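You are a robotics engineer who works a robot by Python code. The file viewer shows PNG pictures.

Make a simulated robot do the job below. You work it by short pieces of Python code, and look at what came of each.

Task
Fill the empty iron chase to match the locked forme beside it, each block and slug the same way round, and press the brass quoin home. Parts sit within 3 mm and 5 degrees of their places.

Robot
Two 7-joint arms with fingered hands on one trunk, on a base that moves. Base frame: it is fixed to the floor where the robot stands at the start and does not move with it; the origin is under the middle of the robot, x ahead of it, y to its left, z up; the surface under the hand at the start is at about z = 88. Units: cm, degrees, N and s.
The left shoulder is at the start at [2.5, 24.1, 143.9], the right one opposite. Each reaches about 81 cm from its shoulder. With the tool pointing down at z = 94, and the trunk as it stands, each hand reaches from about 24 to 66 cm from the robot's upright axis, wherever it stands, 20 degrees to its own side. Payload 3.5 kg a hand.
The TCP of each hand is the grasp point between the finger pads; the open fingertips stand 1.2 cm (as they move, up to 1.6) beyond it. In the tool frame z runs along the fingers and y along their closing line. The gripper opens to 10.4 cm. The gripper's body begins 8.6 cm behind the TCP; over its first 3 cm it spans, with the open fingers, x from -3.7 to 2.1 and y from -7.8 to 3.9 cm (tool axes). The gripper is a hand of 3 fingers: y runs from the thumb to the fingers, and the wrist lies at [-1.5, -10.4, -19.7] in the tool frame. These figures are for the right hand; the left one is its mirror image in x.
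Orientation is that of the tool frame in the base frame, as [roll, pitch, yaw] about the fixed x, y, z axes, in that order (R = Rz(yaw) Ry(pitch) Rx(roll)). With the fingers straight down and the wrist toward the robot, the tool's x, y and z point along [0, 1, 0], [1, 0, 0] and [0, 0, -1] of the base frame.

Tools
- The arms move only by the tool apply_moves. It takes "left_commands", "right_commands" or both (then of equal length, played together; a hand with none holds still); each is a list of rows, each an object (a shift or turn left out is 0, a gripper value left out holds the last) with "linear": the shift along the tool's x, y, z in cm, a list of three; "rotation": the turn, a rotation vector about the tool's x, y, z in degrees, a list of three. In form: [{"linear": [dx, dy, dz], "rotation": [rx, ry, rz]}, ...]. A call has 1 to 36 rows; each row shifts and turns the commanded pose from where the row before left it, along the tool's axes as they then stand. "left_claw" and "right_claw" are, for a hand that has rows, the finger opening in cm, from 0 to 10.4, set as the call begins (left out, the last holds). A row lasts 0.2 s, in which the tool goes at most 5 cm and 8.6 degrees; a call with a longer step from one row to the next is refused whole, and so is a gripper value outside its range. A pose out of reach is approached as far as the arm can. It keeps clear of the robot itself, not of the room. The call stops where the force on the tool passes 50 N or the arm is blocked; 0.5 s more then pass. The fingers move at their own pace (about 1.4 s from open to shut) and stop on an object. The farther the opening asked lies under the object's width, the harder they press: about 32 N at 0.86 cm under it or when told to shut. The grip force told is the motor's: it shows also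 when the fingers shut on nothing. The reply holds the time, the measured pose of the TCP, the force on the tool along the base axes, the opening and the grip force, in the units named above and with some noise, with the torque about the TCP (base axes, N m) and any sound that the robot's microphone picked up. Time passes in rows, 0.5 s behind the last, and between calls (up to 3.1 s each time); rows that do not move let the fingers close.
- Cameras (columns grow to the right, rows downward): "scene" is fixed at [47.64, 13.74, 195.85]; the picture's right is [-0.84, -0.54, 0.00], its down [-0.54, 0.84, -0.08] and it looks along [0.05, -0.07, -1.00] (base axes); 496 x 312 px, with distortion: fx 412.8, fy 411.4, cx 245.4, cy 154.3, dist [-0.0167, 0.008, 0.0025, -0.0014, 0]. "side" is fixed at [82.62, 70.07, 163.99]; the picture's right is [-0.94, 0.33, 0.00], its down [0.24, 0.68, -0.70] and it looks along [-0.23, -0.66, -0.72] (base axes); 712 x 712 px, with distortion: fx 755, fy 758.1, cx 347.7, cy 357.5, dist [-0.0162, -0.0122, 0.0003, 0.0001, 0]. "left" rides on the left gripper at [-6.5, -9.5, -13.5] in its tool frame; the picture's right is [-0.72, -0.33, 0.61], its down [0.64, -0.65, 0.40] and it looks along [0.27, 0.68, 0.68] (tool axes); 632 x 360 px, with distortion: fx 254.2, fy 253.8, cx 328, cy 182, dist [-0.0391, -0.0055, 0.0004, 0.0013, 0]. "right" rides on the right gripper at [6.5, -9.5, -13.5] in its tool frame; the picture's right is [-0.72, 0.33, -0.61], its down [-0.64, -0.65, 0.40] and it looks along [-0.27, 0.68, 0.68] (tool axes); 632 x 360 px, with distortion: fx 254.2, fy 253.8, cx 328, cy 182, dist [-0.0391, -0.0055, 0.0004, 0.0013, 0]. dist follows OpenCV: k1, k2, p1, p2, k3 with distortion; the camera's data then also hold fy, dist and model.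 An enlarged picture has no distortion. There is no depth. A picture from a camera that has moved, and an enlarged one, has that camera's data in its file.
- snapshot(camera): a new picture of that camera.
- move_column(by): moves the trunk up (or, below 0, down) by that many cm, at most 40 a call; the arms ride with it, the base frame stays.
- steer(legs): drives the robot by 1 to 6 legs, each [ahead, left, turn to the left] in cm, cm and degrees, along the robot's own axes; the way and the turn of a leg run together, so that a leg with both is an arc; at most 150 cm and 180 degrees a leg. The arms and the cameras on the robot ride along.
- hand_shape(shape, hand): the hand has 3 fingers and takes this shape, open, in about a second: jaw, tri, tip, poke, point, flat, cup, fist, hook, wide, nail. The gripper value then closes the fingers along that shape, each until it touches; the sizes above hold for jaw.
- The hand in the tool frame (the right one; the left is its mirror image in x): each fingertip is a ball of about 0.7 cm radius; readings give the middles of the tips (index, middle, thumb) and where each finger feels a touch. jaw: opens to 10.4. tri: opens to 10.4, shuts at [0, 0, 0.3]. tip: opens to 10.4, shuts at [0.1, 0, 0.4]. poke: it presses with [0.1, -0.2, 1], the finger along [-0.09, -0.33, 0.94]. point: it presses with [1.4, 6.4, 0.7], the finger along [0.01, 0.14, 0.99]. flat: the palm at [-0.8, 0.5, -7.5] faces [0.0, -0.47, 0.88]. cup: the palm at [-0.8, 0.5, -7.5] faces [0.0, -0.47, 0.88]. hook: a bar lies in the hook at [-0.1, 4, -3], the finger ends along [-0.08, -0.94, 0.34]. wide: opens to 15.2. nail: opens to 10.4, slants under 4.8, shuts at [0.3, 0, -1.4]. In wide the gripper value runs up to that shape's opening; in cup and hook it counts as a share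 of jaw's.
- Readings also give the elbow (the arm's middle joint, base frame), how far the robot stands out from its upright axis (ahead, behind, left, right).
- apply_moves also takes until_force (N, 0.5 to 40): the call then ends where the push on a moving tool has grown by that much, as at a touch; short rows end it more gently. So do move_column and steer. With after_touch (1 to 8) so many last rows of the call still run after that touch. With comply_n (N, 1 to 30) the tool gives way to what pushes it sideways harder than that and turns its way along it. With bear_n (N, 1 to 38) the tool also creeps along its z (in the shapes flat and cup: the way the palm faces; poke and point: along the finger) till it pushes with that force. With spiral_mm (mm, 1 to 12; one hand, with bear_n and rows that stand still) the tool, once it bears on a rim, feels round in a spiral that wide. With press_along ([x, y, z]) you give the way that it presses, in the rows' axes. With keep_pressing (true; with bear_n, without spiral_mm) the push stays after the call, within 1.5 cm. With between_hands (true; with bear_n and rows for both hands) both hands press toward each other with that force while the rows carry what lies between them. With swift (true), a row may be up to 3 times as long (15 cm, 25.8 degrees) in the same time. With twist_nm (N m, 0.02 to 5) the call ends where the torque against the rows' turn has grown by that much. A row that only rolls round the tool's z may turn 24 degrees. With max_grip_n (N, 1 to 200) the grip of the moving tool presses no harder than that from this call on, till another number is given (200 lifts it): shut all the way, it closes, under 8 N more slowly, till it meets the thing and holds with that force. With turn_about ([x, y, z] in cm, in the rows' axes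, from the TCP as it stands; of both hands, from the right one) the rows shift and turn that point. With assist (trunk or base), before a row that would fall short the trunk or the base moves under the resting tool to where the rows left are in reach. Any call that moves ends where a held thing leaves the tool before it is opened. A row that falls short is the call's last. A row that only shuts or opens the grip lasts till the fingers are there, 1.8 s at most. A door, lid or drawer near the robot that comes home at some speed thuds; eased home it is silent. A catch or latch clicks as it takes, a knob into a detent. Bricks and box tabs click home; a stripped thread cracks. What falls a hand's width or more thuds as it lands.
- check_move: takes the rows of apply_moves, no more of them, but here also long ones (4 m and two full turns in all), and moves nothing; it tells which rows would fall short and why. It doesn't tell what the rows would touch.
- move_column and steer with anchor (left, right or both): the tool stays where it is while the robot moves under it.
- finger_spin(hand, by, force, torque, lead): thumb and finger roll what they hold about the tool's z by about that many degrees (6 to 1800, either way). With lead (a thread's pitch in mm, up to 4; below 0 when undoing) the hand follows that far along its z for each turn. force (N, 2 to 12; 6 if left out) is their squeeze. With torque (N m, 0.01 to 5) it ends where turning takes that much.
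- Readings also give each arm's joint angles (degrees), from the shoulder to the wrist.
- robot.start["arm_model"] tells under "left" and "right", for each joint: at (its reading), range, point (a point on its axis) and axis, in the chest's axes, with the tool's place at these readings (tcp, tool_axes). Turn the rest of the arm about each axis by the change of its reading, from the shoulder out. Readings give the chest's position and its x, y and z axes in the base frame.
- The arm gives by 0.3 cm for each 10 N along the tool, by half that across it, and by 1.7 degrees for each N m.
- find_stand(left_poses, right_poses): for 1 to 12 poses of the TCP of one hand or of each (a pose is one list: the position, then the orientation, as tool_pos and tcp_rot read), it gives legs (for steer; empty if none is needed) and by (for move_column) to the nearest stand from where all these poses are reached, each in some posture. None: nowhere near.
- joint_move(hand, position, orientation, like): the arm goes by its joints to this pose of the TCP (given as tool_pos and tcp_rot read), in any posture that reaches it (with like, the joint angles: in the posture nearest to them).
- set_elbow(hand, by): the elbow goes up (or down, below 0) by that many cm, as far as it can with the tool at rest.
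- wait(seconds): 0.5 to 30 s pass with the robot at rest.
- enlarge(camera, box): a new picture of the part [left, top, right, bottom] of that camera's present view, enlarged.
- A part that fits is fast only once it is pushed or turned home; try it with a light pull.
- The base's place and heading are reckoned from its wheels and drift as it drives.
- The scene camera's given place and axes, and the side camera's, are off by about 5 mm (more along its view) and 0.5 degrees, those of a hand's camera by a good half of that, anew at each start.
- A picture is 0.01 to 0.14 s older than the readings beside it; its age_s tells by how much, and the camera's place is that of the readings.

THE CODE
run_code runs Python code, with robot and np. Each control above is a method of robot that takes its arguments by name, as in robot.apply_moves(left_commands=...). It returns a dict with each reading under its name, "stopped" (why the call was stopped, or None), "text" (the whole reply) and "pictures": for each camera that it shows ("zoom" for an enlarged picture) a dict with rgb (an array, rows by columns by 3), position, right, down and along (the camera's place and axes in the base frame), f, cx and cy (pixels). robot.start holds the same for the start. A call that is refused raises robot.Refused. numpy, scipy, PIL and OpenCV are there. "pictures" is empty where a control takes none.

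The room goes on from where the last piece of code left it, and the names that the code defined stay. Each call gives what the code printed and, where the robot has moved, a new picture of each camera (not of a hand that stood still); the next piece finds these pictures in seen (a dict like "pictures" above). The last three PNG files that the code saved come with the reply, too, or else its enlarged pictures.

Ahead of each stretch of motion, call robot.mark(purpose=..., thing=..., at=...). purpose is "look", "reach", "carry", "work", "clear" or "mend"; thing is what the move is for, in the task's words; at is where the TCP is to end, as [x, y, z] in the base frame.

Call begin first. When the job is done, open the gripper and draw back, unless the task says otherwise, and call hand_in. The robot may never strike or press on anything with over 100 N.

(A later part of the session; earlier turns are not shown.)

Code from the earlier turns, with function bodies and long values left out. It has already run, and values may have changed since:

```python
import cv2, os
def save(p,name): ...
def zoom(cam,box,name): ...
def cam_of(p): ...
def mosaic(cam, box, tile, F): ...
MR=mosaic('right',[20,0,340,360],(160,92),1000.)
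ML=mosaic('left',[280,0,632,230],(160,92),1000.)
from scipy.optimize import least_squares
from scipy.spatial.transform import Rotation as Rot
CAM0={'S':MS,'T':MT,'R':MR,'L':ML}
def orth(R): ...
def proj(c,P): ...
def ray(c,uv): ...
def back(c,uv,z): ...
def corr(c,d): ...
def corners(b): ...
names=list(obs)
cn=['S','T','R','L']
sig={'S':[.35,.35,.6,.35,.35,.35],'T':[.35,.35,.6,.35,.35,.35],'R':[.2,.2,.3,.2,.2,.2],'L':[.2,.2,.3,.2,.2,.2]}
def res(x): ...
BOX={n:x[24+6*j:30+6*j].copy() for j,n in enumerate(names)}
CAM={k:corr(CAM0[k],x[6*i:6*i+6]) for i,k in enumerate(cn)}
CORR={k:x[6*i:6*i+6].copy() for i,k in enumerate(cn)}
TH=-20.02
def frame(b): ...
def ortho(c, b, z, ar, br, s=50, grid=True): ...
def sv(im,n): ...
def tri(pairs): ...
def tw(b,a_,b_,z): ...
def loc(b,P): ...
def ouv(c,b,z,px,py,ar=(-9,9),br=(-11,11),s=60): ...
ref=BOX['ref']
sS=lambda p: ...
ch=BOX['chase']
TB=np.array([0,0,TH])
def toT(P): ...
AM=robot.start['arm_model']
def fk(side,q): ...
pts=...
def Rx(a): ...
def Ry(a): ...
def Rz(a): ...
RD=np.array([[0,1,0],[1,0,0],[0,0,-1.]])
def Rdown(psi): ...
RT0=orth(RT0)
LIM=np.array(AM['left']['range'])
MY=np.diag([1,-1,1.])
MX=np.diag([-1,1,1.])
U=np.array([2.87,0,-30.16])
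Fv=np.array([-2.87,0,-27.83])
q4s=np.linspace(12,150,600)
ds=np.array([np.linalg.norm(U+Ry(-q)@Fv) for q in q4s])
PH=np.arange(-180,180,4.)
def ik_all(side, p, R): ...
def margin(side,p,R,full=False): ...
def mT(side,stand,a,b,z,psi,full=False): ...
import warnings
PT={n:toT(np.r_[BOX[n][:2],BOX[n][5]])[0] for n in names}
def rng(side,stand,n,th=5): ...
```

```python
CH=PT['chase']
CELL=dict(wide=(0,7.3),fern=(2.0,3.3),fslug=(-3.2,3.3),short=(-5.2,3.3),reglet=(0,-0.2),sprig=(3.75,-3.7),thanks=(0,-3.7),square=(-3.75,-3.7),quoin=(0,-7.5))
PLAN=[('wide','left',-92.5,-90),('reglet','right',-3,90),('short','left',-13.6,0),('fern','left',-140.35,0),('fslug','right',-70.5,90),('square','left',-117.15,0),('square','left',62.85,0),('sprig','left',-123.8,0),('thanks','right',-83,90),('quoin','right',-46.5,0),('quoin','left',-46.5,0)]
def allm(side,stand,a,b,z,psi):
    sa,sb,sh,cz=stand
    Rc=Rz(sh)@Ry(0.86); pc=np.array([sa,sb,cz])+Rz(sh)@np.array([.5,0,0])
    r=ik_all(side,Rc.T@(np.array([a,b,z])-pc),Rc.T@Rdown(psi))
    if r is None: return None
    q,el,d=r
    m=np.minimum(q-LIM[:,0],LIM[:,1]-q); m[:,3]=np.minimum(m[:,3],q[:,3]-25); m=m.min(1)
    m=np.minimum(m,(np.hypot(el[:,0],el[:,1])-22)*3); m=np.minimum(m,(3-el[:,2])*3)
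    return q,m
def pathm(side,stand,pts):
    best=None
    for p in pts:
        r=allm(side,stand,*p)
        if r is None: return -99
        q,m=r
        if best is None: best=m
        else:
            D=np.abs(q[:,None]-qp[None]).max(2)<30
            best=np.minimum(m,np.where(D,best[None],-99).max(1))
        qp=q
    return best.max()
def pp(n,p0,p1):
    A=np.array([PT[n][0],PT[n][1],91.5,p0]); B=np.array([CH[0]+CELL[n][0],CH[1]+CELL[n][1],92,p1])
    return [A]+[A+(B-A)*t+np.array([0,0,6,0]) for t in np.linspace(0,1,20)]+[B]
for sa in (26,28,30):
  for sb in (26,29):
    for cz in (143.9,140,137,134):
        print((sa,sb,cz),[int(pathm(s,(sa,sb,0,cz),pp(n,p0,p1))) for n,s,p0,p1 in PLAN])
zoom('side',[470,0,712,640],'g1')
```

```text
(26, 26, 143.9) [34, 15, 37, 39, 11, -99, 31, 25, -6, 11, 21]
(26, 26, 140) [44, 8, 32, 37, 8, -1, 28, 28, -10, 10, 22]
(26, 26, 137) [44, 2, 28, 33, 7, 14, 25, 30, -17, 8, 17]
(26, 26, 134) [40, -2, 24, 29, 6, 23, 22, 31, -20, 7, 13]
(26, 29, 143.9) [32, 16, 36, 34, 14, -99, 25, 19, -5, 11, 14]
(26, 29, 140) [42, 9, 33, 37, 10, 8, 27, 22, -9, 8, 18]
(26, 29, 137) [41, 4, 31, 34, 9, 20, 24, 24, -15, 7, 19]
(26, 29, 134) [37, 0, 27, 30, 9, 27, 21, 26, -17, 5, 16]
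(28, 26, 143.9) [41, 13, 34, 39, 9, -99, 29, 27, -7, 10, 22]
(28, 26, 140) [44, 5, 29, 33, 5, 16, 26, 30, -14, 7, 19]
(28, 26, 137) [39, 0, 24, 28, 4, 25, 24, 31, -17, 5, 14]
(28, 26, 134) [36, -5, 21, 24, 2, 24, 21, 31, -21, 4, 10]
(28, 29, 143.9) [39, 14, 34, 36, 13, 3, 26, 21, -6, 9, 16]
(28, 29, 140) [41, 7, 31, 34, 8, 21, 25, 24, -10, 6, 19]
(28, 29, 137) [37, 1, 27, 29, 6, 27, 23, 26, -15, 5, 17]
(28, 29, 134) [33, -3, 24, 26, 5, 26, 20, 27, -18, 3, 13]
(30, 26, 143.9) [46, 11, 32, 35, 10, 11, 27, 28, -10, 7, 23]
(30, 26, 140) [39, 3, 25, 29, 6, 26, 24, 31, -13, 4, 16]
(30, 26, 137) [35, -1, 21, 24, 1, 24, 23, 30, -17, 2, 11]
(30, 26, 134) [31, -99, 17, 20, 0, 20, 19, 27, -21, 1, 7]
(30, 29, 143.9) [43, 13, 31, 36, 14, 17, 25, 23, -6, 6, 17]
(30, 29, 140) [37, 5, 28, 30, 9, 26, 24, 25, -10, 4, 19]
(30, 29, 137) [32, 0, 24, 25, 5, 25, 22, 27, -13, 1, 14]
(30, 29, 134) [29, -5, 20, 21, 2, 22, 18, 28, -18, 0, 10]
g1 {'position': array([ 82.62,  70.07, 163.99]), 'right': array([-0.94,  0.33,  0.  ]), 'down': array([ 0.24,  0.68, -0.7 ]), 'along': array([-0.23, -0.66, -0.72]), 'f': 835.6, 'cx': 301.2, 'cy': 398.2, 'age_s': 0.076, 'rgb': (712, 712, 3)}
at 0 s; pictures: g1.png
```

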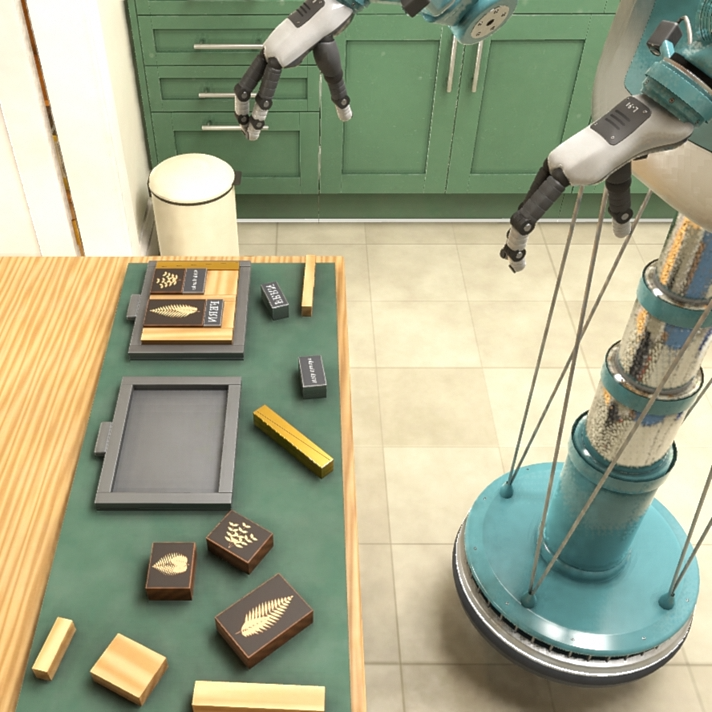

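```python
for st in [(28,28,0,143.9),(28,28,0,150)]:
    for z in (91.5,97.5):
        print(st,z,mT('right',st,PT['thanks'][0],PT['thanks'][1],z,-83,True))
    print(mT('right',st,CH[0],CH[1]-3.7,92,90,True))
PL2=[p for p in PLAN if p not in [('square','left',-117.15,0),('quoin','right',-46.5,0)]]
out=[]
for sa in (22,25,28,30):
  for sb in (24,28,32,36):
    for sh in (-20,-10,0,10):
      for cz in (147,143.9,140):
        st=(sa,sb,sh,cz)
        t=pathm('right',st,pp('thanks',-83,90))
        if t<0: continue
        ms=[int(pathm(s,st,pp(n,p0,p1))) for n,s,p0,p1 in PL2]
        out.append((min(ms),st,ms))
out.sort(reverse=True)
for o in out[:20]: print(o)
```

```text
(28, 28, 0, 143.9) 91.5 (np.float64(7.693103330534626), array([  68.66,   -6.81, -138.1 ,   89.86,   72.68,  -83.96, -164.31]), array([ 28.91,  18.57, -12.8 ]))
(28, 28, 0, 143.9) 97.5 (np.float64(11.447692969552662), array([  78.64,   -6.14, -135.55,  101.96,   78.73,  -85.78, -160.22]), array([30.79, 18.83, -7.87]))
(np.float64(37.68286436114589), array([ 38.09,  15.49, -61.25,  62.68,  75.23, -54.2 , -64.75]), array([ 21.43,  29.68, -22.55]))
(28, 28, 0, 150) 91.5 (np.float64(8.927710433891349), array([  27.66,    6.27,  -90.04,   74.22,   17.87, -105.86,  163.07]), array([ 16.06,  24.49, -26.83]))
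(28, 28, 0, 150) 97.5 (np.float64(7.610049599533397), array([  68.5 ,   -6.82, -138.14,   89.64,   72.6 ,  -83.91, -164.39]), array([ 28.87,  18.57, -12.88]))
(np.float64(14.950341787128814), array([ 28.33,  -6.62, -12.24,  39.95,  40.21, -64.41, -92.87]), array([ 18.65,  19.97, -24.98]))
(3, (30, 36, -10, 147), [37, 21, 29, 32, 23, 19, 16, 3, 8])
(3, (28, 36, -10, 147), [38, 9, 32, 31, 24, 18, 14, 3, 6])
(2, (30, 36, -20, 143.9), [26, 11, 24, 25, 23, 14, 31, 2, 23])
(2, (25, 36, -10, 143.9), [38, 3, 33, 32, 21, 20, 15, 2, 8])
(1, (28, 36, -20, 140), [22, 14, 23, 21, 23, 14, 28, 1, 19])
(1, (28, 32, -10, 147), [42, 3, 31, 38, 19, 24, 23, 1, 17])
(0, (30, 36, 0, 143.9), [38, 18, 27, 24, 19, 12, 7, 1, 0])
(0, (30, 36, -10, 143.9), [31, 22, 27, 32, 21, 17, 19, 0, 12])
(0, (30, 32, -20, 143.9), [28, 6, 23, 23, 16, 17, 29, 0, 20])
(0, (28, 36, -10, 143.9), [34, 23, 29, 33, 23, 19, 18, 0, 11])
(0, (28, 32, -20, 140), [25, 10, 19, 19, 17, 17, 25, 0, 14])
(-2, (28, 36, 0, 143.9), [33, 20, 27, 22, 20, 11, 3, 0, -2])
(-8, (30, 32, 10, 147), [17, 19, 24, 19, 21, 8, -2, 1, -8])
(-99, (30, 36, 10, 147), [10, 23, 16, 10, 20, -2, -99, 5, -99])
(-99, (30, 36, 10, 143.9), [23, 16, 19, 13, 14, 2, -99, 2, -99])
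(-99, (30, 36, 0, 147), [30, 25, 25, 21, 25, 9, 0, 4, -99])
(-99, (30, 28, -20, 143.9), [27, -99, 20, 22, 9, 21, 27, 0, 15])
(-99, (28, 36, 10, 147), [-99, 24, 15, 7, 22, -5, -99, 4, -99])
(-99, (28, 36, 10, 143.9), [12, 17, 18, 11, 16, 1, -99, 1, -99])
(-99, (28, 36, 0, 147), [22, 26, 24, 19, 24, 7, -99, 3, -99])
at 0 s; pictures: none, as the robot has not moved
```

```python
def pp(n,p0,p1):
    A=np.array([PT[n][0],PT[n][1],91.5,p0]); B=np.array([CH[0]+CELL[n][0],CH[1]+CELL[n][1],92,p1])
    return [A]+[A+(B-A)*t+np.array([0,0,4 if t in (0,1) else 5,0]) for t in np.linspace(0,1,20)]+[B]
for sa,sb,sh in [(28,28,0),(29,32,0),(29,32,-10),(30,34,-10),(28,30,-10),(29,34,-15),(30,32,-15)]:
    for cz in (140,143.9,147,150,153):
        st=(sa,sb,sh,cz)
        print(st,[int(pathm(s,st,pp(n,p0,p1))) for n,s,p0,p1 in PL2],'| thanks alt',[int(pathm(s,st,pp('thanks',p0,p1))) for s,p0,p1 in [('right',187,0),('left',-173,0)]],'quoinR',int(pathm('right',st,pp('quoin',-46.5,0))))
print([p[0] for p in PL2])
```

```text
(28, 28, 0, 140) [43, 9, 32, 35, 9, 26, 26, -9, 21] | thanks alt [34, 7] quoinR 7
(28, 28, 0, 143.9) [40, 17, 36, 37, 14, 28, 23, -4, 18] | thanks alt [37, 0] quoinR 11
(28, 28, 0, 147) [31, 23, 39, 35, 18, 26, 20, -1, 15] | thanks alt [35, -99] quoinR 13
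(28, 28, 0, 150) [19, 8, 28, 31, 18, 22, 15, 2, 10] | thanks alt [32, -99] quoinR 11
(28, 28, 0, 153) [-2, -99, 14, 21, -3, 17, -99, -99, -99] | thanks alt [21, -99] quoinR 4
(29, 32, 0, 140) [38, 10, 30, 33, 14, 22, 19, -6, 13] | thanks alt [30, -4] quoinR 5
(29, 32, 0, 143.9) [40, 18, 33, 31, 19, 20, 15, -1, 10] | thanks alt [36, -99] quoinR 8
(29, 32, 0, 147) [31, 24, 32, 28, 22, 18, 11, 1, 6] | thanks alt [37, -99] quoinR 12
(29, 32, 0, 150) [20, 20, 29, 25, 25, 14, 1, 5, -4] | thanks alt [38, -99] quoinR 14
(29, 32, 0, 153) [0, 1, 22, 20, 15, 6, -99, 7, -99] | thanks alt [31, -99] quoinR 15
(29, 32, -10, 140) [31, 15, 27, 26, 16, 19, 30, -4, 21] | thanks alt [32, 11] quoinR 11
(29, 32, -10, 143.9) [37, 22, 29, 33, 19, 22, 27, 0, 21] | thanks alt [33, 6] quoinR 13
(29, 32, -10, 147) [44, 11, 33, 39, 21, 24, 24, 2, 18] | thanks alt [31, -99] quoinR 15
(29, 32, -10, 150) [36, -99, 36, 36, 9, 24, 20, -99, 13] | thanks alt [28, -99] quoinR 12
(29, 32, -10, 153) [24, -99, 34, 32, -99, 19, 6, -99, 1] | thanks alt [15, -99] quoinR 6
(30, 34, -10, 140) [27, 15, 26, 26, 17, 17, 26, -3, 19] | thanks alt [33, 7] quoinR 9
(30, 34, -10, 143.9) [34, 22, 28, 33, 20, 19, 23, 0, 17] | thanks alt [33, 0] quoinR 12
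(30, 34, -10, 147) [40, 20, 31, 35, 24, 22, 20, 3, 13] | thanks alt [33, -99] quoinR 15
(30, 34, -10, 150) [37, 2, 34, 32, 18, 19, 16, 6, 8] | thanks alt [30, -99] quoinR 17
(30, 34, -10, 153) [26, -99, 30, 28, -3, 14, -1, -99, -99] | thanks alt [22, -99] quoinR 12
(28, 30, -10, 140) [34, 15, 26, 27, 16, 22, 33, -4, 20] | thanks alt [31, 16] quoinR 10
(28, 30, -10, 143.9) [41, 17, 31, 34, 17, 24, 31, 0, 25] | thanks alt [29, 11] quoinR 12
(28, 30, -10, 147) [44, -1, 35, 40, 15, 27, 28, 3, 22] | thanks alt [27, -1] quoinR 12
(28, 30, -10, 150) [34, -99, 39, 39, -99, 28, 24, -99, 18] | thanks alt [22, -99] quoinR 7
(28, 30, -10, 153) [22, -99, 32, 35, -99, 23, 11, -99, 9] | thanks alt [4, -99] quoinR 0
(29, 34, -15, 140) [26, 19, 24, 24, 20, 16, 31, -1, 21] | thanks alt [31, 13] quoinR 12
(29, 34, -15, 143.9) [33, 16, 27, 31, 23, 18, 29, 2, 22] | thanks alt [30, 7] quoinR 14
(29, 34, -15, 147) [39, -5, 30, 37, 16, 21, 26, 1, 19] | thanks alt [28, -99] quoinR 15
(29, 34, -15, 150) [41, -99, 34, 37, -5, 24, 22, -99, 14] | thanks alt [23, -99] quoinR 14
(29, 34, -15, 153) [30, -99, 34, 33, -99, 20, 9, -99, 1] | thanks alt [6, -99] quoinR 7
(30, 32, -15, 140) [26, 16, 21, 21, 17, 16, 28, -3, 18] | thanks alt [30, 18] quoinR 9
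(30, 32, -15, 143.9) [33, 19, 27, 28, 20, 19, 33, 0, 25] | thanks alt [29, 14] quoinR 11
(30, 32, -15, 147) [39, 3, 31, 34, 19, 22, 30, 4, 24] | thanks alt [27, 9] quoinR 13
(30, 32, -15, 150) [45, -99, 35, 41, 0, 25, 27, -99, 20] | thanks alt [23, -99] quoinR 9
(30, 32, -15, 153) [35, -99, 38, 37, -99, 24, 20, -99, 14] | thanks alt [9, -99] quoinR 2
['wide', 'reglet', 'short', 'fern', 'fslug', 'square', 'sprig', 'thanks', 'quoin']
at 0 s; pictures: none, as the robot has not moved
```

```python
st=(28.5,29,0,143.9)
print(pathm('left',st,pp('sprig',-213.8,-90)),pathm('right',st,pp('thanks',187,0)))
goal=tw(TB,28.5,29,0)[:2]-np.array([-0.01,-0.09])
v=Rz(10.01)[:2,:2]@goal/np.sinc(10.01/180)
print(goal,v)
robot.mark(purpose='reach',thing='wide wooden furniture (stand at the table)',at=[77.7,20.7,118.5])
r=robot.steer(legs=[[float(v[0]),float(v[1]),-20.02]])
print(r['text'])
```

```text
9.437837969478046 36.421857102994096
[36.72 17.58] [33.27 23.82]
time: 2.9
left_tool_pos: [76.7, 21.62, 118.51]
left_tcp_rot: [180.0, 0.0, 70.3]
left_contact_force: [-0.3, 0.4, 0.6]
left_wrist_torque: [-0.02, 0.0, 0.01]
left_opening: 10.41
left_grasp_force: 0.1
left_shape: jaw
left_fingertips: [[-0.61, 5.83, 0.22], [1.04, 5.84, 0.39], [-0.01, -5.9, 0.2]]
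left_joint angles: [20.7, 19.5, -24.9, 139.5, 10.5, -115.2, 34.4]
left_elbow: [60.85, 44.05, 117.62]
right_tool_pos: [79.13, -15.5, 116.72]
right_tcp_rot: [-179.9, 0.0, 70.3]
right_contact_force: [-0.1, -0.1, 0.7]
right_wrist_torque: [0.01, 0.01, 0.0]
right_opening: 10.35
right_grasp_force: 0.0
right_shape: jaw
right_fingertips: [[0.63, 5.82, 0.38], [-1.1, 5.83, 0.45], [-0.02, -5.93, 0.2]]
right_joint angles: [37.2, 17.8, -27.6, 104.5, 15.5, -95.2, 30.4]
right_elbow: [45.52, -19.49, 121.84]
trunk travel left (down, up): [-53.3, 22.1]
robot x, y, heading: [36.11, 17.94, -19.7]
stands out: [59.7, 24.0, 39.8, 38.8]
chest position: [36.43, 17.77, 143.89]
chest axes: [[0.9416, -0.3365, -0.0155], [0.3365, 0.9417, -0.0003], [0.0147, -0.0049, 0.9999]]
at 3 s; pictures: scene, right, left, side
```

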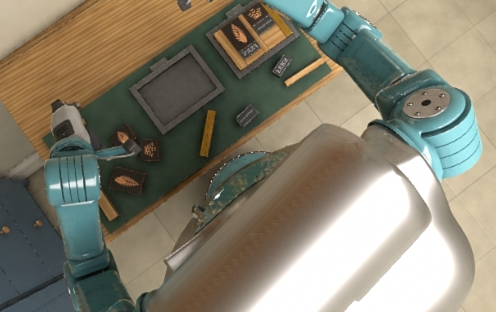

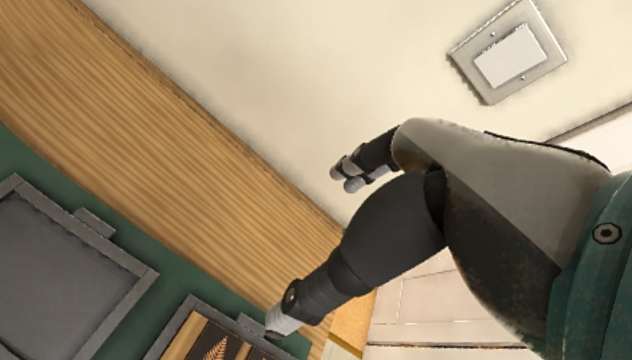

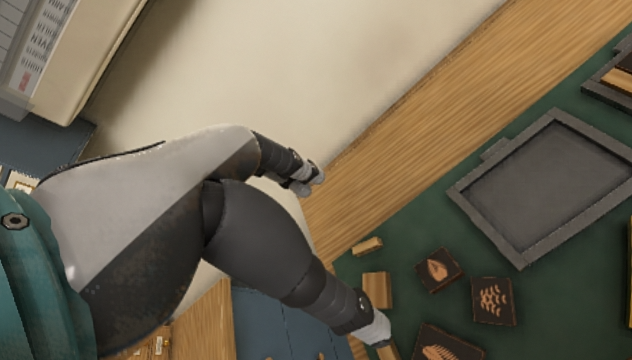

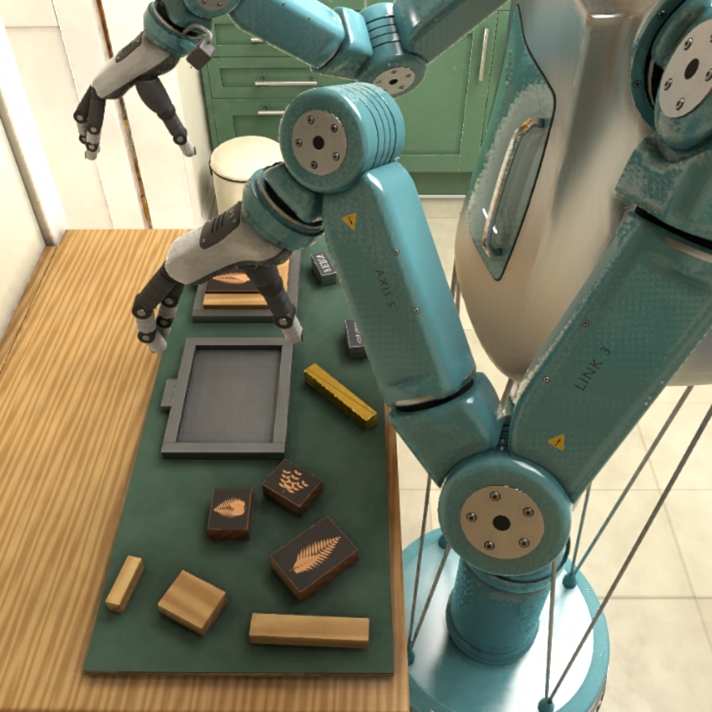

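```python
from scipy.ndimage import map_coordinates, gaussian_filter
# world = my measured frame; parts: pose (centre of top face, R), dims (along a, along b, height) as they lie in the forme
DIM=dict(wide=(11.9,2.3,2.0),fern=(7.9,5.5,2.4),fslug=(2.3,5.5,2.4),short=(1.5,5.5,2.0),reglet=(11.9,1.3,2.0),sprig=(4.4,5.5,2.4),thanks=(2.9,5.5,2.4),square=(4.4,5.5,2.0),quoin=(11.9,1.9,2.2),spare=(4.4,5.5,2.4))
YAW0=dict(wide=-22.57,fern=-160.37,fslug=179.51,short=-33.62,reglet=66.92,sprig=-143.81,thanks=166.98,square=42.83,quoin=-66.56,spare=-19.94)
ZM=89.07; ZF=89.5; ZW=90.62
def mkobj(p,R,dim,kind='box'): return dict(p=np.array(p,float),R=np.array(R,float),dim=tuple(dim),kind=kind)
OBJ={n:mkobj([*BOX[n][:2],ZM+DIM[n][2]],Rz(YAW0[n]),DIM[n]) for n in DIM}
OBJ['chase']=mkobj([*BOX['chase'][:2],ZW],Rz(TH),(15,20,1.55),'chase')
OBJ['ref']=mkobj([*BOX['ref'][:2],ZW],Rz(TH),(15,20,1.55),'chase')
OBJ['mat']=mkobj([*BOX['mat'][:2],ZM],Rz(TH),(31,72,.3),'mat')
for n,(a_,b_) in CELL.items():
    P=tw(BOX['ref'],a_+.03,b_-.02,ZF+DIM[n][2]); OBJ['r_'+n]=mkobj(P,Rz(TH),DIM[n])
def rect(l,w,z): return np.array([[l/2,-w/2,z],[-l/2,-w/2,z],[-l/2,w/2,z],[l/2,w/2,z]])
def edges(o,sides=False):
    l,w,h=o['dim']; E=[]
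    T=rect(l,w,0); E+=[(T[i],T[(i+1)%4]) for i in range(4)]
    if o['kind']=='chase':
        T=rect(l-3,w-3,0); E+=[(T[i],T[(i+1)%4]) for i in range(4)]
    if sides and o['kind']=='box':
        Bt=rect(l,w,-h); E+=[(Bt[i],Bt[(i+1)%4]) for i in range(4)]+[(T[i],Bt[i]) for i in range(4)]
    return E
def solids(objs):
    S=[]
    for n,o in objs.items():
        l,w,h=o['dim']
        if o['kind']=='box': S.append((o['p'],o['R'],np.array([-l/2,-w/2,-h]),np.array([l/2,w/2,0])))
        if o['kind']=='chase':
            for lo,hi in [((-7.5,-10),(-6,10)),((6,-10),(7.5,10)),((-7.5,-10),(7.5,-8.5)),((-7.5,8.5),(7.5,10))]:
                S.append((o['p'],o['R'],np.r_[lo,-h],np.r_[hi,0]))
    return S
def visible(cpos,P,S,eps=0.03):
    vis=np.ones(len(P),bool)
    for p,R,lo,hi in S:
        a=(P-p)@R; d=((cpos-p)@R)-a; d=np.where(np.abs(d)<1e-9,1e-9,d)
        t1=(lo+eps-a)/d; t2=(hi-eps-a)/d
        tn=np.minimum(t1,t2).max(1); tf=np.maximum(t1,t2).min(1)
        vis&=~((tn<tf)&(tf>0)&(tn<1))
    return vis
def samples(o,sides=False,step=0.8,inset=0.25):
    L=[];D=[]
    for A,B in edges(o,sides):
        ln=np.linalg.norm(B-A); d=(B-A)/ln; k=max(1,int(round((ln-2*inset)/step)))
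        for t in inset+(np.arange(k)+.5)*(ln-2*inset)/k: L.append(A+d*t); D.append(d*(ln-2*inset)/k/2)
    return np.array(L),np.array(D)
def measure(c,objs,which,win_cm,sides=(),mask=None,thr=3.):
    if 'sm' not in c: c['sm']=cv2.GaussianBlur(c['img'].astype(np.float32),(0,0),0.8)
    im=c['sm']; H,W=im.shape[:2]; S=solids(objs); out=[]
    for n in which:
        o=objs[n]; L,D=samples(o,n in sides,step=0.8 if o['kind']!='mat' else 3.)
        P=L@o['R'].T+o['p']; Dw=D@o['R'].T
        dep=(P-c['pos'])@c['R'][2]
        v=visible(c['pos'],P,S)&(dep>2)
        for i in np.nonzero(v)[0]:
            u0,u1,u=proj(c,np.array([P[i]-Dw[i],P[i]+Dw[i],P[i]]))
            t=u1-u0; tl=np.linalg.norm(t)
            if tl<2: continue
            nn=np.array([-t[1],t[0]])/tl; k=max(2.5,win_cm*c['f']/dep[i])
            s=np.arange(-k-1,k+1.01,0.5); tt=np.linspace(-.5,.5,7)
            G=u[None,None]+s[:,None,None]*nn+tt[None,:,None]*t
            if G[...,0].min()<2 or G[...,1].min()<2 or G[...,0].max()>W-3 or G[...,1].max()>H-3: continue
            if mask is not None and mask[int(u[1]),int(u[0])]: continue
            pr=cv2.remap(im,G[...,0].astype(np.float32),G[...,1].astype(np.float32),cv2.INTER_LINEAR)
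            if (pr.sum(2)<1).any(): continue
            g=np.linalg.norm(np.median(pr[2:]-pr[:-2],axis=1),axis=1); ss=s[1:-1]
            j=np.argmax(g*np.exp(-.5*(ss/(1.2*k))**2))
            if j==0 or j==len(g)-1 or g[j]<thr: continue
            lo=j;hi=j
            while lo>0 and g[lo-1]>0.6*g[j]: lo-=1
            while hi<len(g)-1 and g[hi+1]>0.6*g[j]: hi+=1
            w=g[lo:hi+1]-0.6*g[j]; off=(ss[lo:hi+1]*w).sum()/w.sum()
            out.append((n,L[i],u+off*nn,nn,dep[i]/c['f'],g[j]))
    return out
def pack(ms):
    d={}
    for n in set(m[0] for m in ms):
        mm=[m for m in ms if m[0]==n]
        d[n]=tuple(np.array([m[k] for m in mm]) for k in (1,2,3,4))
    return d
def eres(c,objs,pk):
    r=[]
    for n in sorted(pk):
        L,uv,nn,sc=pk[n]; o=objs[n]
        r.append(((proj(c,L@o['R'].T+o['p'])-uv)*nn).sum(1)*sc)
    return np.concatenate(r) if r else np.zeros(0)
def overlay(c,objs,which=None,sides=(),col=(255,0,255),ms=None,crop=None,scale=1):
    im=c['img'].copy()
    if scale!=1: im=cv2.resize(im,None,fx=scale,fy=scale,interpolation=cv2.INTER_CUBIC)
    S=solids(objs)
    for n in (which or objs):
        o=objs[n]; L,D=samples(o,n in sides,step=0.15,inset=0.)
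        P=L@o['R'].T+o['p']; v=visible(c['pos'],P,S)&((P-c['pos'])@c['R'][2]>2)
        for u in (proj(c,P[v])+.5)*scale-.5:
            if abs(u).max()<1e4: cv2.circle(im,(int(round(u[0]*8)),int(round(u[1]*8))),6,col,-1,cv2.LINE_AA,3)
    if crop is not None: im=im[int(crop[1]*scale):int(crop[3]*scale),int(crop[0]*scale):int(crop[2]*scale)]
    return im
def moved(o,d):
    o2=dict(o); o2['p']=o['p']+np.array([d[0],d[1],d[2]]); o2['R']=Rz(d[3])@o['R']; return o2
# refine start model
free=[n for n in OBJ if not n.startswith('r_')]
def build(x):
    ob=dict(OBJ); k=24
    dz=x[-4:]
    for n in free:
        z=dz[0] if n=='mat' else dz[1] if n in('chase','ref') else dz[2]
        ob[n]=moved(OBJ[n],[x[k],x[k+1],z,x[k+2]]); k+=3
    for n in CELL:
        ob['r_'+n]=mkobj(ob['ref']['p']+ob['ref']['R']@np.array([*CELL[n],0]),ob['ref']['R'],DIM[n]); ob['r_'+n]['p'][2]=ZF+DIM[n][2]+dz[3]
    return ob,{k:corr(CAM0[k],x[6*i:6*i+6]) for i,k in enumerate(cn)}
x=np.r_[np.concatenate([CORR[k] for k in cn]),np.zeros(3*len(free)+4)]
for c in CAM0.values(): c['sm']=cv2.GaussianBlur(c['img'].astype(np.float32),(0,0),0.8)
for win in (0.15,0.1):
    ob,cs=build(x); PK={k:pack(measure(cs[k],ob,list(ob),win)) for k in cn}
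    def res(x):
        ob,cs=build(x)
        return np.concatenate([x[6*i:6*i+6]/np.array(sig[k])*0.5 for i,k in enumerate(cn)]+[eres(cs[k],ob,PK[k])/0.04 for k in cn])
    x=least_squares(res,x,loss='soft_l1',max_nfev=15).x
    ob,cs=build(x); print([(k,len(eres(cs[k],ob,PK[k])),round(float(np.median(np.abs(eres(cs[k],ob,PK[k])))),3)) for k in cn])
print(x[:24].reshape(4,6)); print(dict(zip(free,x[24:-4].reshape(-1,3)))); print(x[-4:])
OB1,CS1,X1,PK1=ob,cs,x,PK
sv(overlay(cs['T'],ob),'ov.png')
```

```text
[('S', 765, 0.016), ('T', 755, 0.02), ('R', 703, 0.015), ('L', 716, 0.015)]
[('S', 765, 0.014), ('T', 752, 0.02), ('R', 699, 0.016), ('L', 742, 0.016)]
[[ 0.23 -0.23 -0.27 -0.07 -0.01 -0.37]
 [ 0.14  0.18 -0.58  0.88 -0.44  0.31]
 [-0.01  0.09  0.2  -0.22  0.16 -0.09]
 [-0.07 -0.06  0.34 -0.16  0.24 -0.36]]
{'wide': array([-0.  ,  0.13, -0.05]), 'fern': array([ 0.04,  0.13, -0.11]), 'fslug': array([0.03, 0.13, 0.34]), 'short': array([-0.01,  0.12, -0.24]), 'reglet': array([-0.  ,  0.13,  0.05]), 'sprig': array([ 0.01,  0.12, -0.22]), 'thanks': array([0.02, 0.1 , 0.15]), 'square': array([0.  , 0.09, 0.04]), 'quoin': array([ 0.02,  0.11, -0.04]), 'spare': array([0.09, 0.13, 0.  ]), 'chase': array([0.02, 0.14, 0.  ]), 'ref': array([ 0.03,  0.11, -0.03]), 'mat': array([ 0.01,  0.16, -0.06])}
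[0.1  0.1  0.07 0.04]
at 3 s; pictures: ov.png
```

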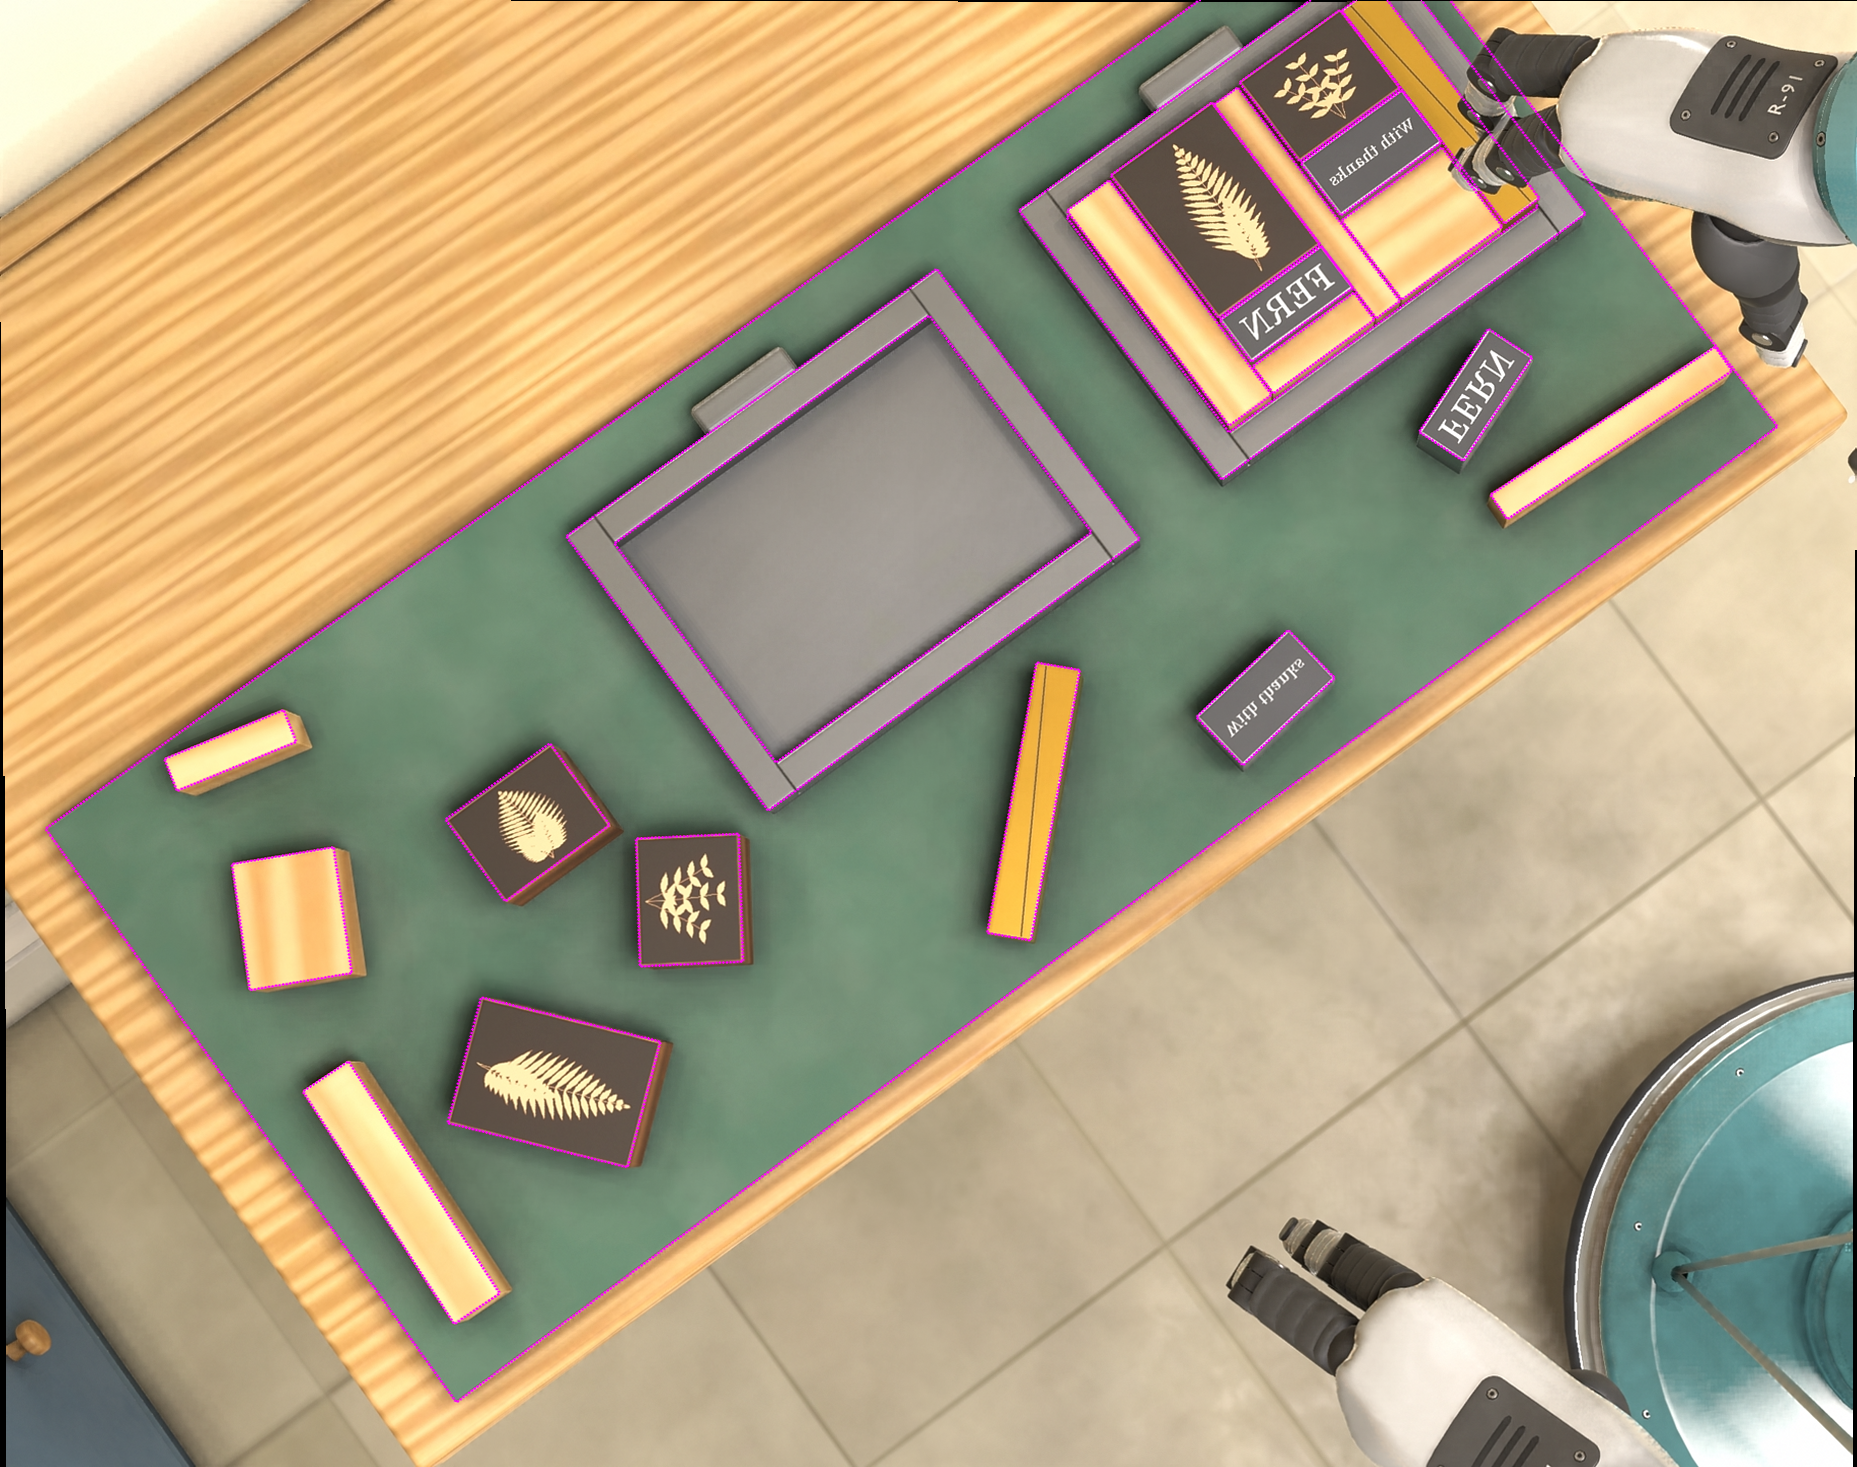

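```python
OBJ=OB1; ZM=89.14; ZF=89.54; ZW=90.73
FIX={'side':CS1['S'],'scene':CS1['T']}; FCORR={'side':X1[0:6].copy(),'scene':X1[6:12].copy()}
HE={'right':X1[12:18].copy(),'left':X1[18:24].copy()}
ODO=np.zeros(4)  # x,y,z,yaw about the robot's stand: world = odo(reading)
C0=np.array([36.11,17.94,0.])
def o2w_p(p,odo=None):
    odo=ODO if odo is None else odo; return Rz(odo[3])@(np.array(p)-C0)+C0+odo[:3]
def w2o_p(p): return Rz(-ODO[3])@(np.array(p)-C0-ODO[:3])+C0
def camw(c,side,he=None,odo=None,ex=None):
    odo=ODO if odo is None else odo
    c2=corr(c,HE[side] if he is None else he); c2['pos']=o2w_p(c2['pos'],odo); c2['R']=c2['R']@Rz(odo[3]).T
    return c2
def grab(cam,box,tile=None,F=None):
    if tile is None:
        p=robot.enlarge(camera=cam,box=[int(v) for v in box])['pictures']['zoom']; c=cam_of(p); c['img']=np.asarray(p['rgb']).astype(np.uint8)
    else: c=mosaic(cam,box,tile,F)
    c['R']=orth(c['R']); c['sm']=cv2.GaussianBlur(c['img'].astype(np.float32),(0,0),0.8); c['name']=cam
    return c
def fitcam(c,objs,which,wins=(0.8,0.4,0.2,0.1),pri=(1,1,1,1,1,1)):
    d=np.zeros(6)
    for win in wins:
        pk=pack(measure(corr(c,d),objs,which,win))
        f=lambda d: np.r_[eres(corr(c,d),objs,pk)/max(0.03,win/5),d/np.array(pri)]
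        d=least_squares(f,d,loss='cauchy').x
    e=eres(corr(c,d),objs,pk); print(c.get('name'),'fit',d,len(e),'med',round(float(np.median(np.abs(e))),3),'inl',round(float((np.abs(e)<.06).mean()),2))
    return corr(c,d),pk
VL=grab('left',[310,40,632,360],(210,120),750.); VR=grab('right',[0,150,340,360],(210,120),750.)
cl,pkl=fitcam(camw(VL,'left'),OBJ,list(OBJ)); cr,pkr=fitcam(camw(VR,'right'),OBJ,list(OBJ))
for c,v,s in((cl,VL,'left'),(cr,VR,'right')):
    c0=camw(v,s); print(s,c['pos']-c0['pos'],np.degrees(Rot.from_matrix(c['R'].T@c0['R']).as_rotvec()))
sv(overlay(cl,OBJ),'ovl.png'); sv(overlay(cr,OBJ),'ovr.png')
```

```text
left 6 (1076, 1100, 3)
right 4 (774, 1257, 3)
left fit [ 0.39 -0.04 -0.04 -0.13 -0.03 -0.22] 321 med 0.014 inl 0.91
right fit [-0.18  0.55 -0.51 -0.26 -0.5  -0.22] 186 med 0.01 inl 0.93
left [-0.22 -0.25 -0.2 ] [ 0.08 -0.04 -0.24]
right [-0.75  0.18  0.02] [-0.27 -0.5  -0.19]
at 3 s; pictures: ovl.png, ovr.png
```

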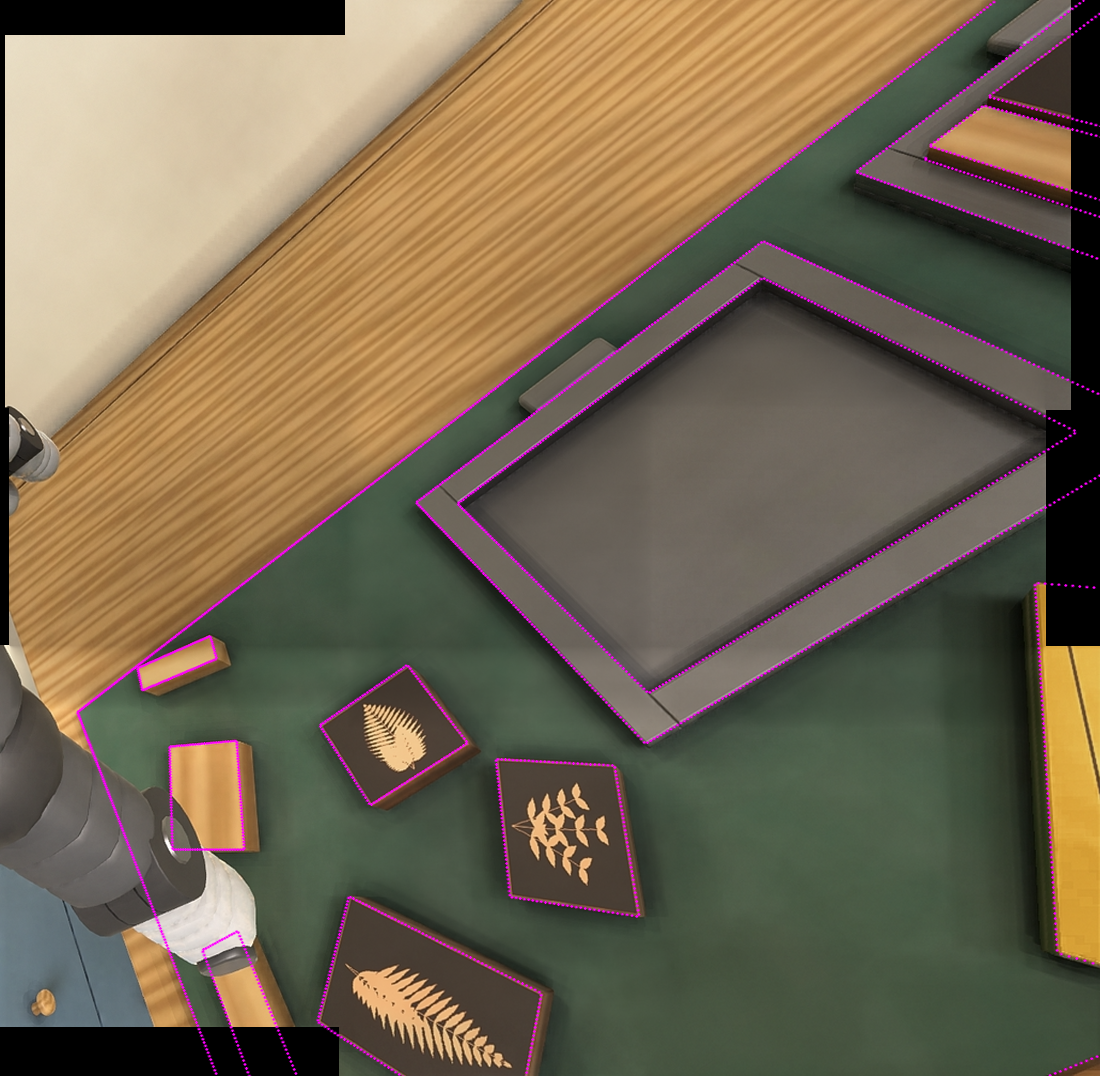

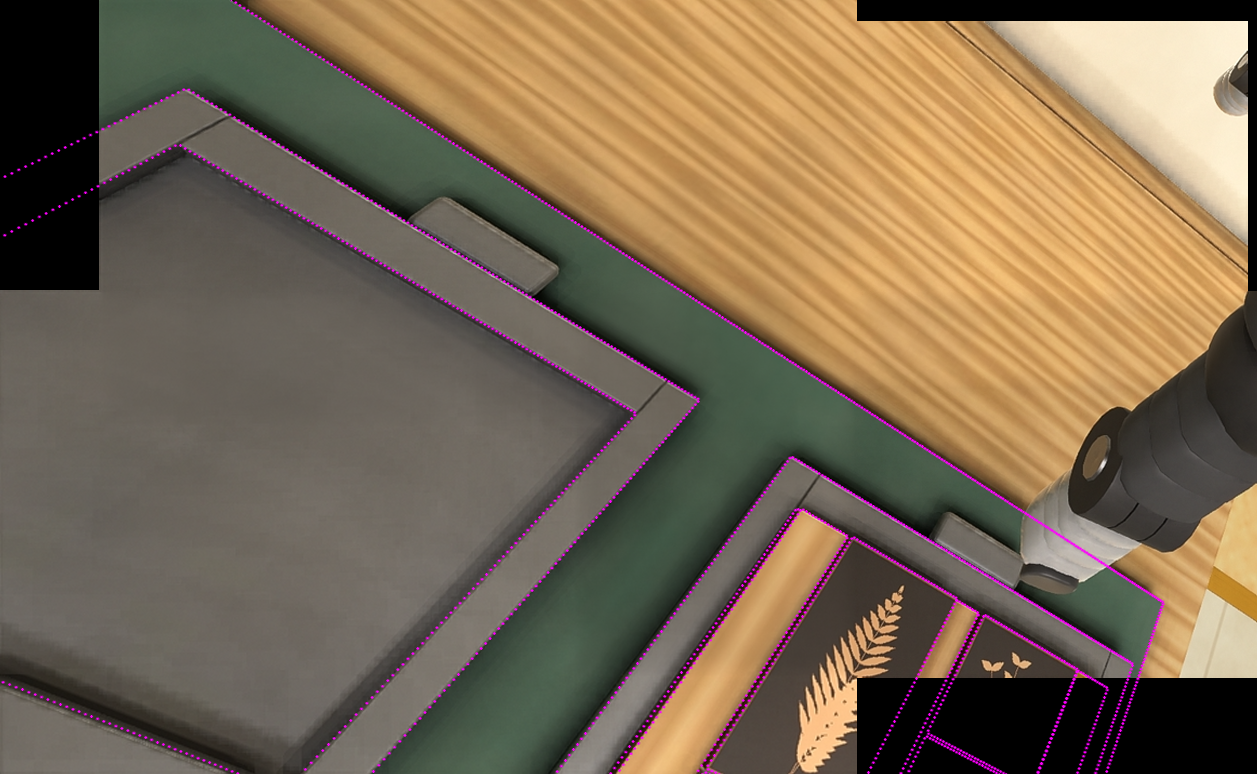

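```python
VIEWS=[]
def addview(raw,side,fit,pk,objs,start=False):
    J=[]; e0=eres(fit,objs,pk); w=1/(1+(e0/0.04)**2)
    for i in range(6):
        d=np.zeros(6); d[i]=0.01; J.append((eres(corr(fit,d),objs,pk)-e0)/0.01)
    J=np.array(J).T; Info=(J*w[:,None]).T@J/0.03**2/6   # edge errors are correlated
    Cov=np.linalg.inv(Info+1e-3*np.eye(6))+np.diag([.05,.05,.05,.08,.08,.08])**2
    VIEWS.append(dict(raw={k:raw[k] for k in('pos','R')},side=side,fit={k:fit[k] for k in('pos','R')},W=np.linalg.cholesky(np.linalg.inv(Cov)).T,start=start))
addview(MR,'right',CS1['R'],PK1['R'],OB1,True); addview(ML,'left',CS1['L'],PK1['L'],OB1,True)
addview(VL,'left',cl,pkl,OBJ); addview(VR,'right',cr,pkr,OBJ)
def vres(v,x):
    c=camw(v['raw'],v['side'],x[0:6] if v['side']=='left' else x[6:12],np.r_[x[16:18],x[14],x[18]] if v['start'] else x[12:16]); f=v['fit']
    return np.r_[f['R']@(c['pos']-f['pos']),np.degrees(Rot.from_matrix(c['R']@f['R'].T).as_rotvec())]
def calib(verbose=True):
    global ODO
    pri=np.array([.25,.25,.35,.3,.3,.3]*2+[1,1,.3,1,.2,.2,.2])
    f=lambda x: np.concatenate([x/pri]+[v['W']@vres(v,x) for v in VIEWS])
    s=least_squares(f,np.zeros(19),loss='soft_l1',f_scale=2); x=s.x
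    HE['left'],HE['right'],ODO=x[0:6],x[6:12],x[12:16]
    sd=np.sqrt(np.diag(np.linalg.inv(s.jac.T@s.jac)))
    print('HE L',HE['left'],'R',HE['right'],'ODO',ODO,'+-',sd[12:16])
    if verbose:
        for v in VIEWS[-8:]: print('  ',v['side'],vres(v,x))
calib()
LAST=dict(r)
def pose(side,rd=None):
    rd=rd or LAST
    return o2w_p(rd[side+'_tool_pos']),Rz(ODO[3])@Rot.from_euler('xyz',rd[side+'_tcp_rot'],degrees=True).as_matrix()
def psi_of(R): return np.degrees(np.arctan2(R[1,1],R[0,1]))
def rows_of(P,Rs):
    rows=[]
    for i in range(1,len(P)):
        rows.append(dict(linear=[round(float(v),4) for v in Rs[i-1].T@(P[i]-P[i-1])],rotation=[round(float(v),4) for v in np.degrees(Rot.from_matrix(Rs[i-1].T@Rs[i]).as_rotvec())]))
    return rows
def ss(t,a,b): u=np.clip((t-a)/(b-a),0,1); return u*u*(3-2*u)
def curve(p0,R0,p1,R1,dpsi=None,ztop=None,up=0.0,down=0.0):
    # dense path; yaw by dpsi (may pass 180); up/down = share of the way kept vertical at the ends
    t=np.linspace(0,1,400); u=ss(t,up,1-down)
    if dpsi is None: dpsi=(psi_of(R1)-psi_of(R0)+180)%360-180
    else: d=(psi_of(R1)-psi_of(R0)-dpsi+180)%360-180; dpsi=dpsi+d
    rest=Rot.from_matrix((Rz(dpsi)@R0).T@R1).as_rotvec()
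    P=p0+(p1-p0)*u[:,None]
    if ztop is None: P[:,2]=p0[2]+(p1[2]-p0[2])*ss(t,0,1)
    else: P[:,2]=p0[2]+(ztop-p0[2])*np.sin(np.pi/2*np.clip(t/0.35,0,1))+(p1[2]-ztop)*(1-np.sin(np.pi/2*np.clip((1-t)/0.35,0,1)))
    Rs=np.array([Rz(dpsi*k)@R0@Rot.from_rotvec(rest*k).as_matrix() for k in u])
    return P,Rs
def cost(P,Rs,v=3.6,w=7.6):
    dp=np.linalg.norm(np.diff(P,axis=0),axis=1); dr=np.degrees(Rot.from_matrix(np.transpose(Rs[:-1],(0,2,1))@Rs[1:]).magnitude())
    return np.r_[0,np.cumsum(np.hypot(dp/v,dr/w)*0.5+np.maximum(dp/v,dr/w)*0.5+1e-9)]
def nrows(P,Rs,**k): return int(np.ceil(cost(P,Rs,**k)[-1]))+3
def resample(P,Rs,n=None,**k):
    c=cost(P,Rs,**k); n=n or nrows(P,Rs,**k)
    sp=np.minimum(np.minimum(np.arange(n)+0.8,n-np.arange(n)-0.4)/2.6,1); s=np.r_[0,np.cumsum(sp)]/sp.sum()*c[-1]
    idx=np.interp(s,c,np.arange(len(c))); i0=np.minimum(idx.astype(int),len(c)-2); fr=idx-i0
    Pn=P[i0]*(1-fr[:,None])+P[i0+1]*fr[:,None]
    Rn=np.array([Rs[i]@Rot.from_rotvec(Rot.from_matrix(Rs[i].T@Rs[i+1]).as_rotvec()*f).as_matrix() for i,f in zip(i0,fr)])
    return Pn,Rn
def show(rd,sides=('left','right')):
    print('t',rd['time'],'stopped:',rd['stopped'])
    for s in sides:
        if s+'_tool_pos' not in rd: continue
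        p,R=pose(s,rd); print(s,'chase-frame',chl(p),'psi %.1f'%(psi_of(R)-THC),'tilt',np.degrees(R[:2,2]),'F',rd.get(s+'_contact_force'),'T',rd.get(s+'_wrist_torque'),'open',rd.get(s+'_opening'),'grip',rd.get(s+'_grasp_force'),'\n   tips',rd.get(s+'_fingertips'),'q',rd.get(s+'_joint angles'))
    for ln in rd['text'].split('\n'):
        k=ln.split(':')[0]
        if not any(k.endswith(z) for z in('tool_pos','tcp_rot','contact_force','wrist_torque','opening','grasp_force','shape','fingertips','joint angles','elbow','time','stands out','chest position','chest axes','heading','(down, up)')) and not ln.startswith('at '): print('  >',ln)
THC=np.degrees(np.arctan2(OBJ['chase']['R'][1,0],OBJ['chase']['R'][0,0]))
def chl(p): o=OBJ['chase']; q=o['R'].T@(np.array(p)-o['p']); q[2]=p[2]; return q
def chw(a,b,z): o=OBJ['chase']; q=o['p']+o['R']@np.array([a,b,0]); q[2]=z; return q
def yaw(o): return np.degrees(np.arctan2(o['R'][1,0],o['R'][0,0]))
def go(**k):
    global LAST
    rd=robot.apply_moves(**k); LAST={**LAST,**rd}; show(rd,[s for s in('left','right') if s+'_commands' in k]); return rd
def both(cl_,cr_):
    n=max(nrows(*cl_),nrows(*cr_)); return rows_of(*resample(*cl_,n)),rows_of(*resample(*cr_,n))
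# grips: hand yaw relative to the part's own a axis
GPSI=dict(wide=-90,reglet=90,short=0,fern=0,fslug=90,square=0,thanks=0,sprig=-90,quoin=0)
def gpose(n,side,z,flip=0,off=(0,0)):
    o=OBJ[n]; R=Rdown(yaw(o)+GPSI[n]+flip); p=o['p']+o['R']@np.array([*off,0])+R[:,0]*(-0.2 if side=='left' else 0.2); p[2]=z
    return p,R
OBJ['reglet']['R']=OBJ['reglet']['R']@Rz(180)
pl,Rl=gpose('wide','left',95.5); pr,Rr=gpose('reglet','right',95.5)
print(pl,psi_of(Rl)-THC,pr,psi_of(Rr)-THC)
rl,rr=both(curve(*pose('left'),pl,Rl,down=0.1),curve(*pose('right'),pr,Rr,down=0.1))
print(len(rl)); print(robot.check_move(left_commands=rl,right_commands=rr)['text'])
```

```text
HE L [-0.02 -0.06  0.28 -0.15  0.26 -0.36] R [-0.    0.06  0.01 -0.22  0.18 -0.06] ODO [-0.16 -0.02 -0.12 -0.25] +- [0.16 0.18 0.18 0.16]
   right [-0.03 -0.02 -0.06  0.01  0.02  0.02]
   left [ 0.1  -0.01  0.06  0.    0.02 -0.01]
   left [-0.1   0.03 -0.07 -0.01 -0.04  0.05]
   right [ 0.23 -0.24  0.34  0.41  0.42  0.08]
[74.77 37.05 95.5 ] -92.59823832542281 [ 49.7  -18.99  95.5 ] -3.005569414335106
17
every row is in reach
left fingertips at the last pose, as now bent (base frame): [[72.1, 31.9, 95.4], [73.6, 31.2, 95.3], [77.1, 42.5, 95.5]]
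right fingertips at the last pose, as now bent (base frame): [[55.6, -20.6, 95.3], [55.0, -22.2, 95.2], [44.6, -16.7, 95.4]]
at 3 s; pictures: scene, side
```

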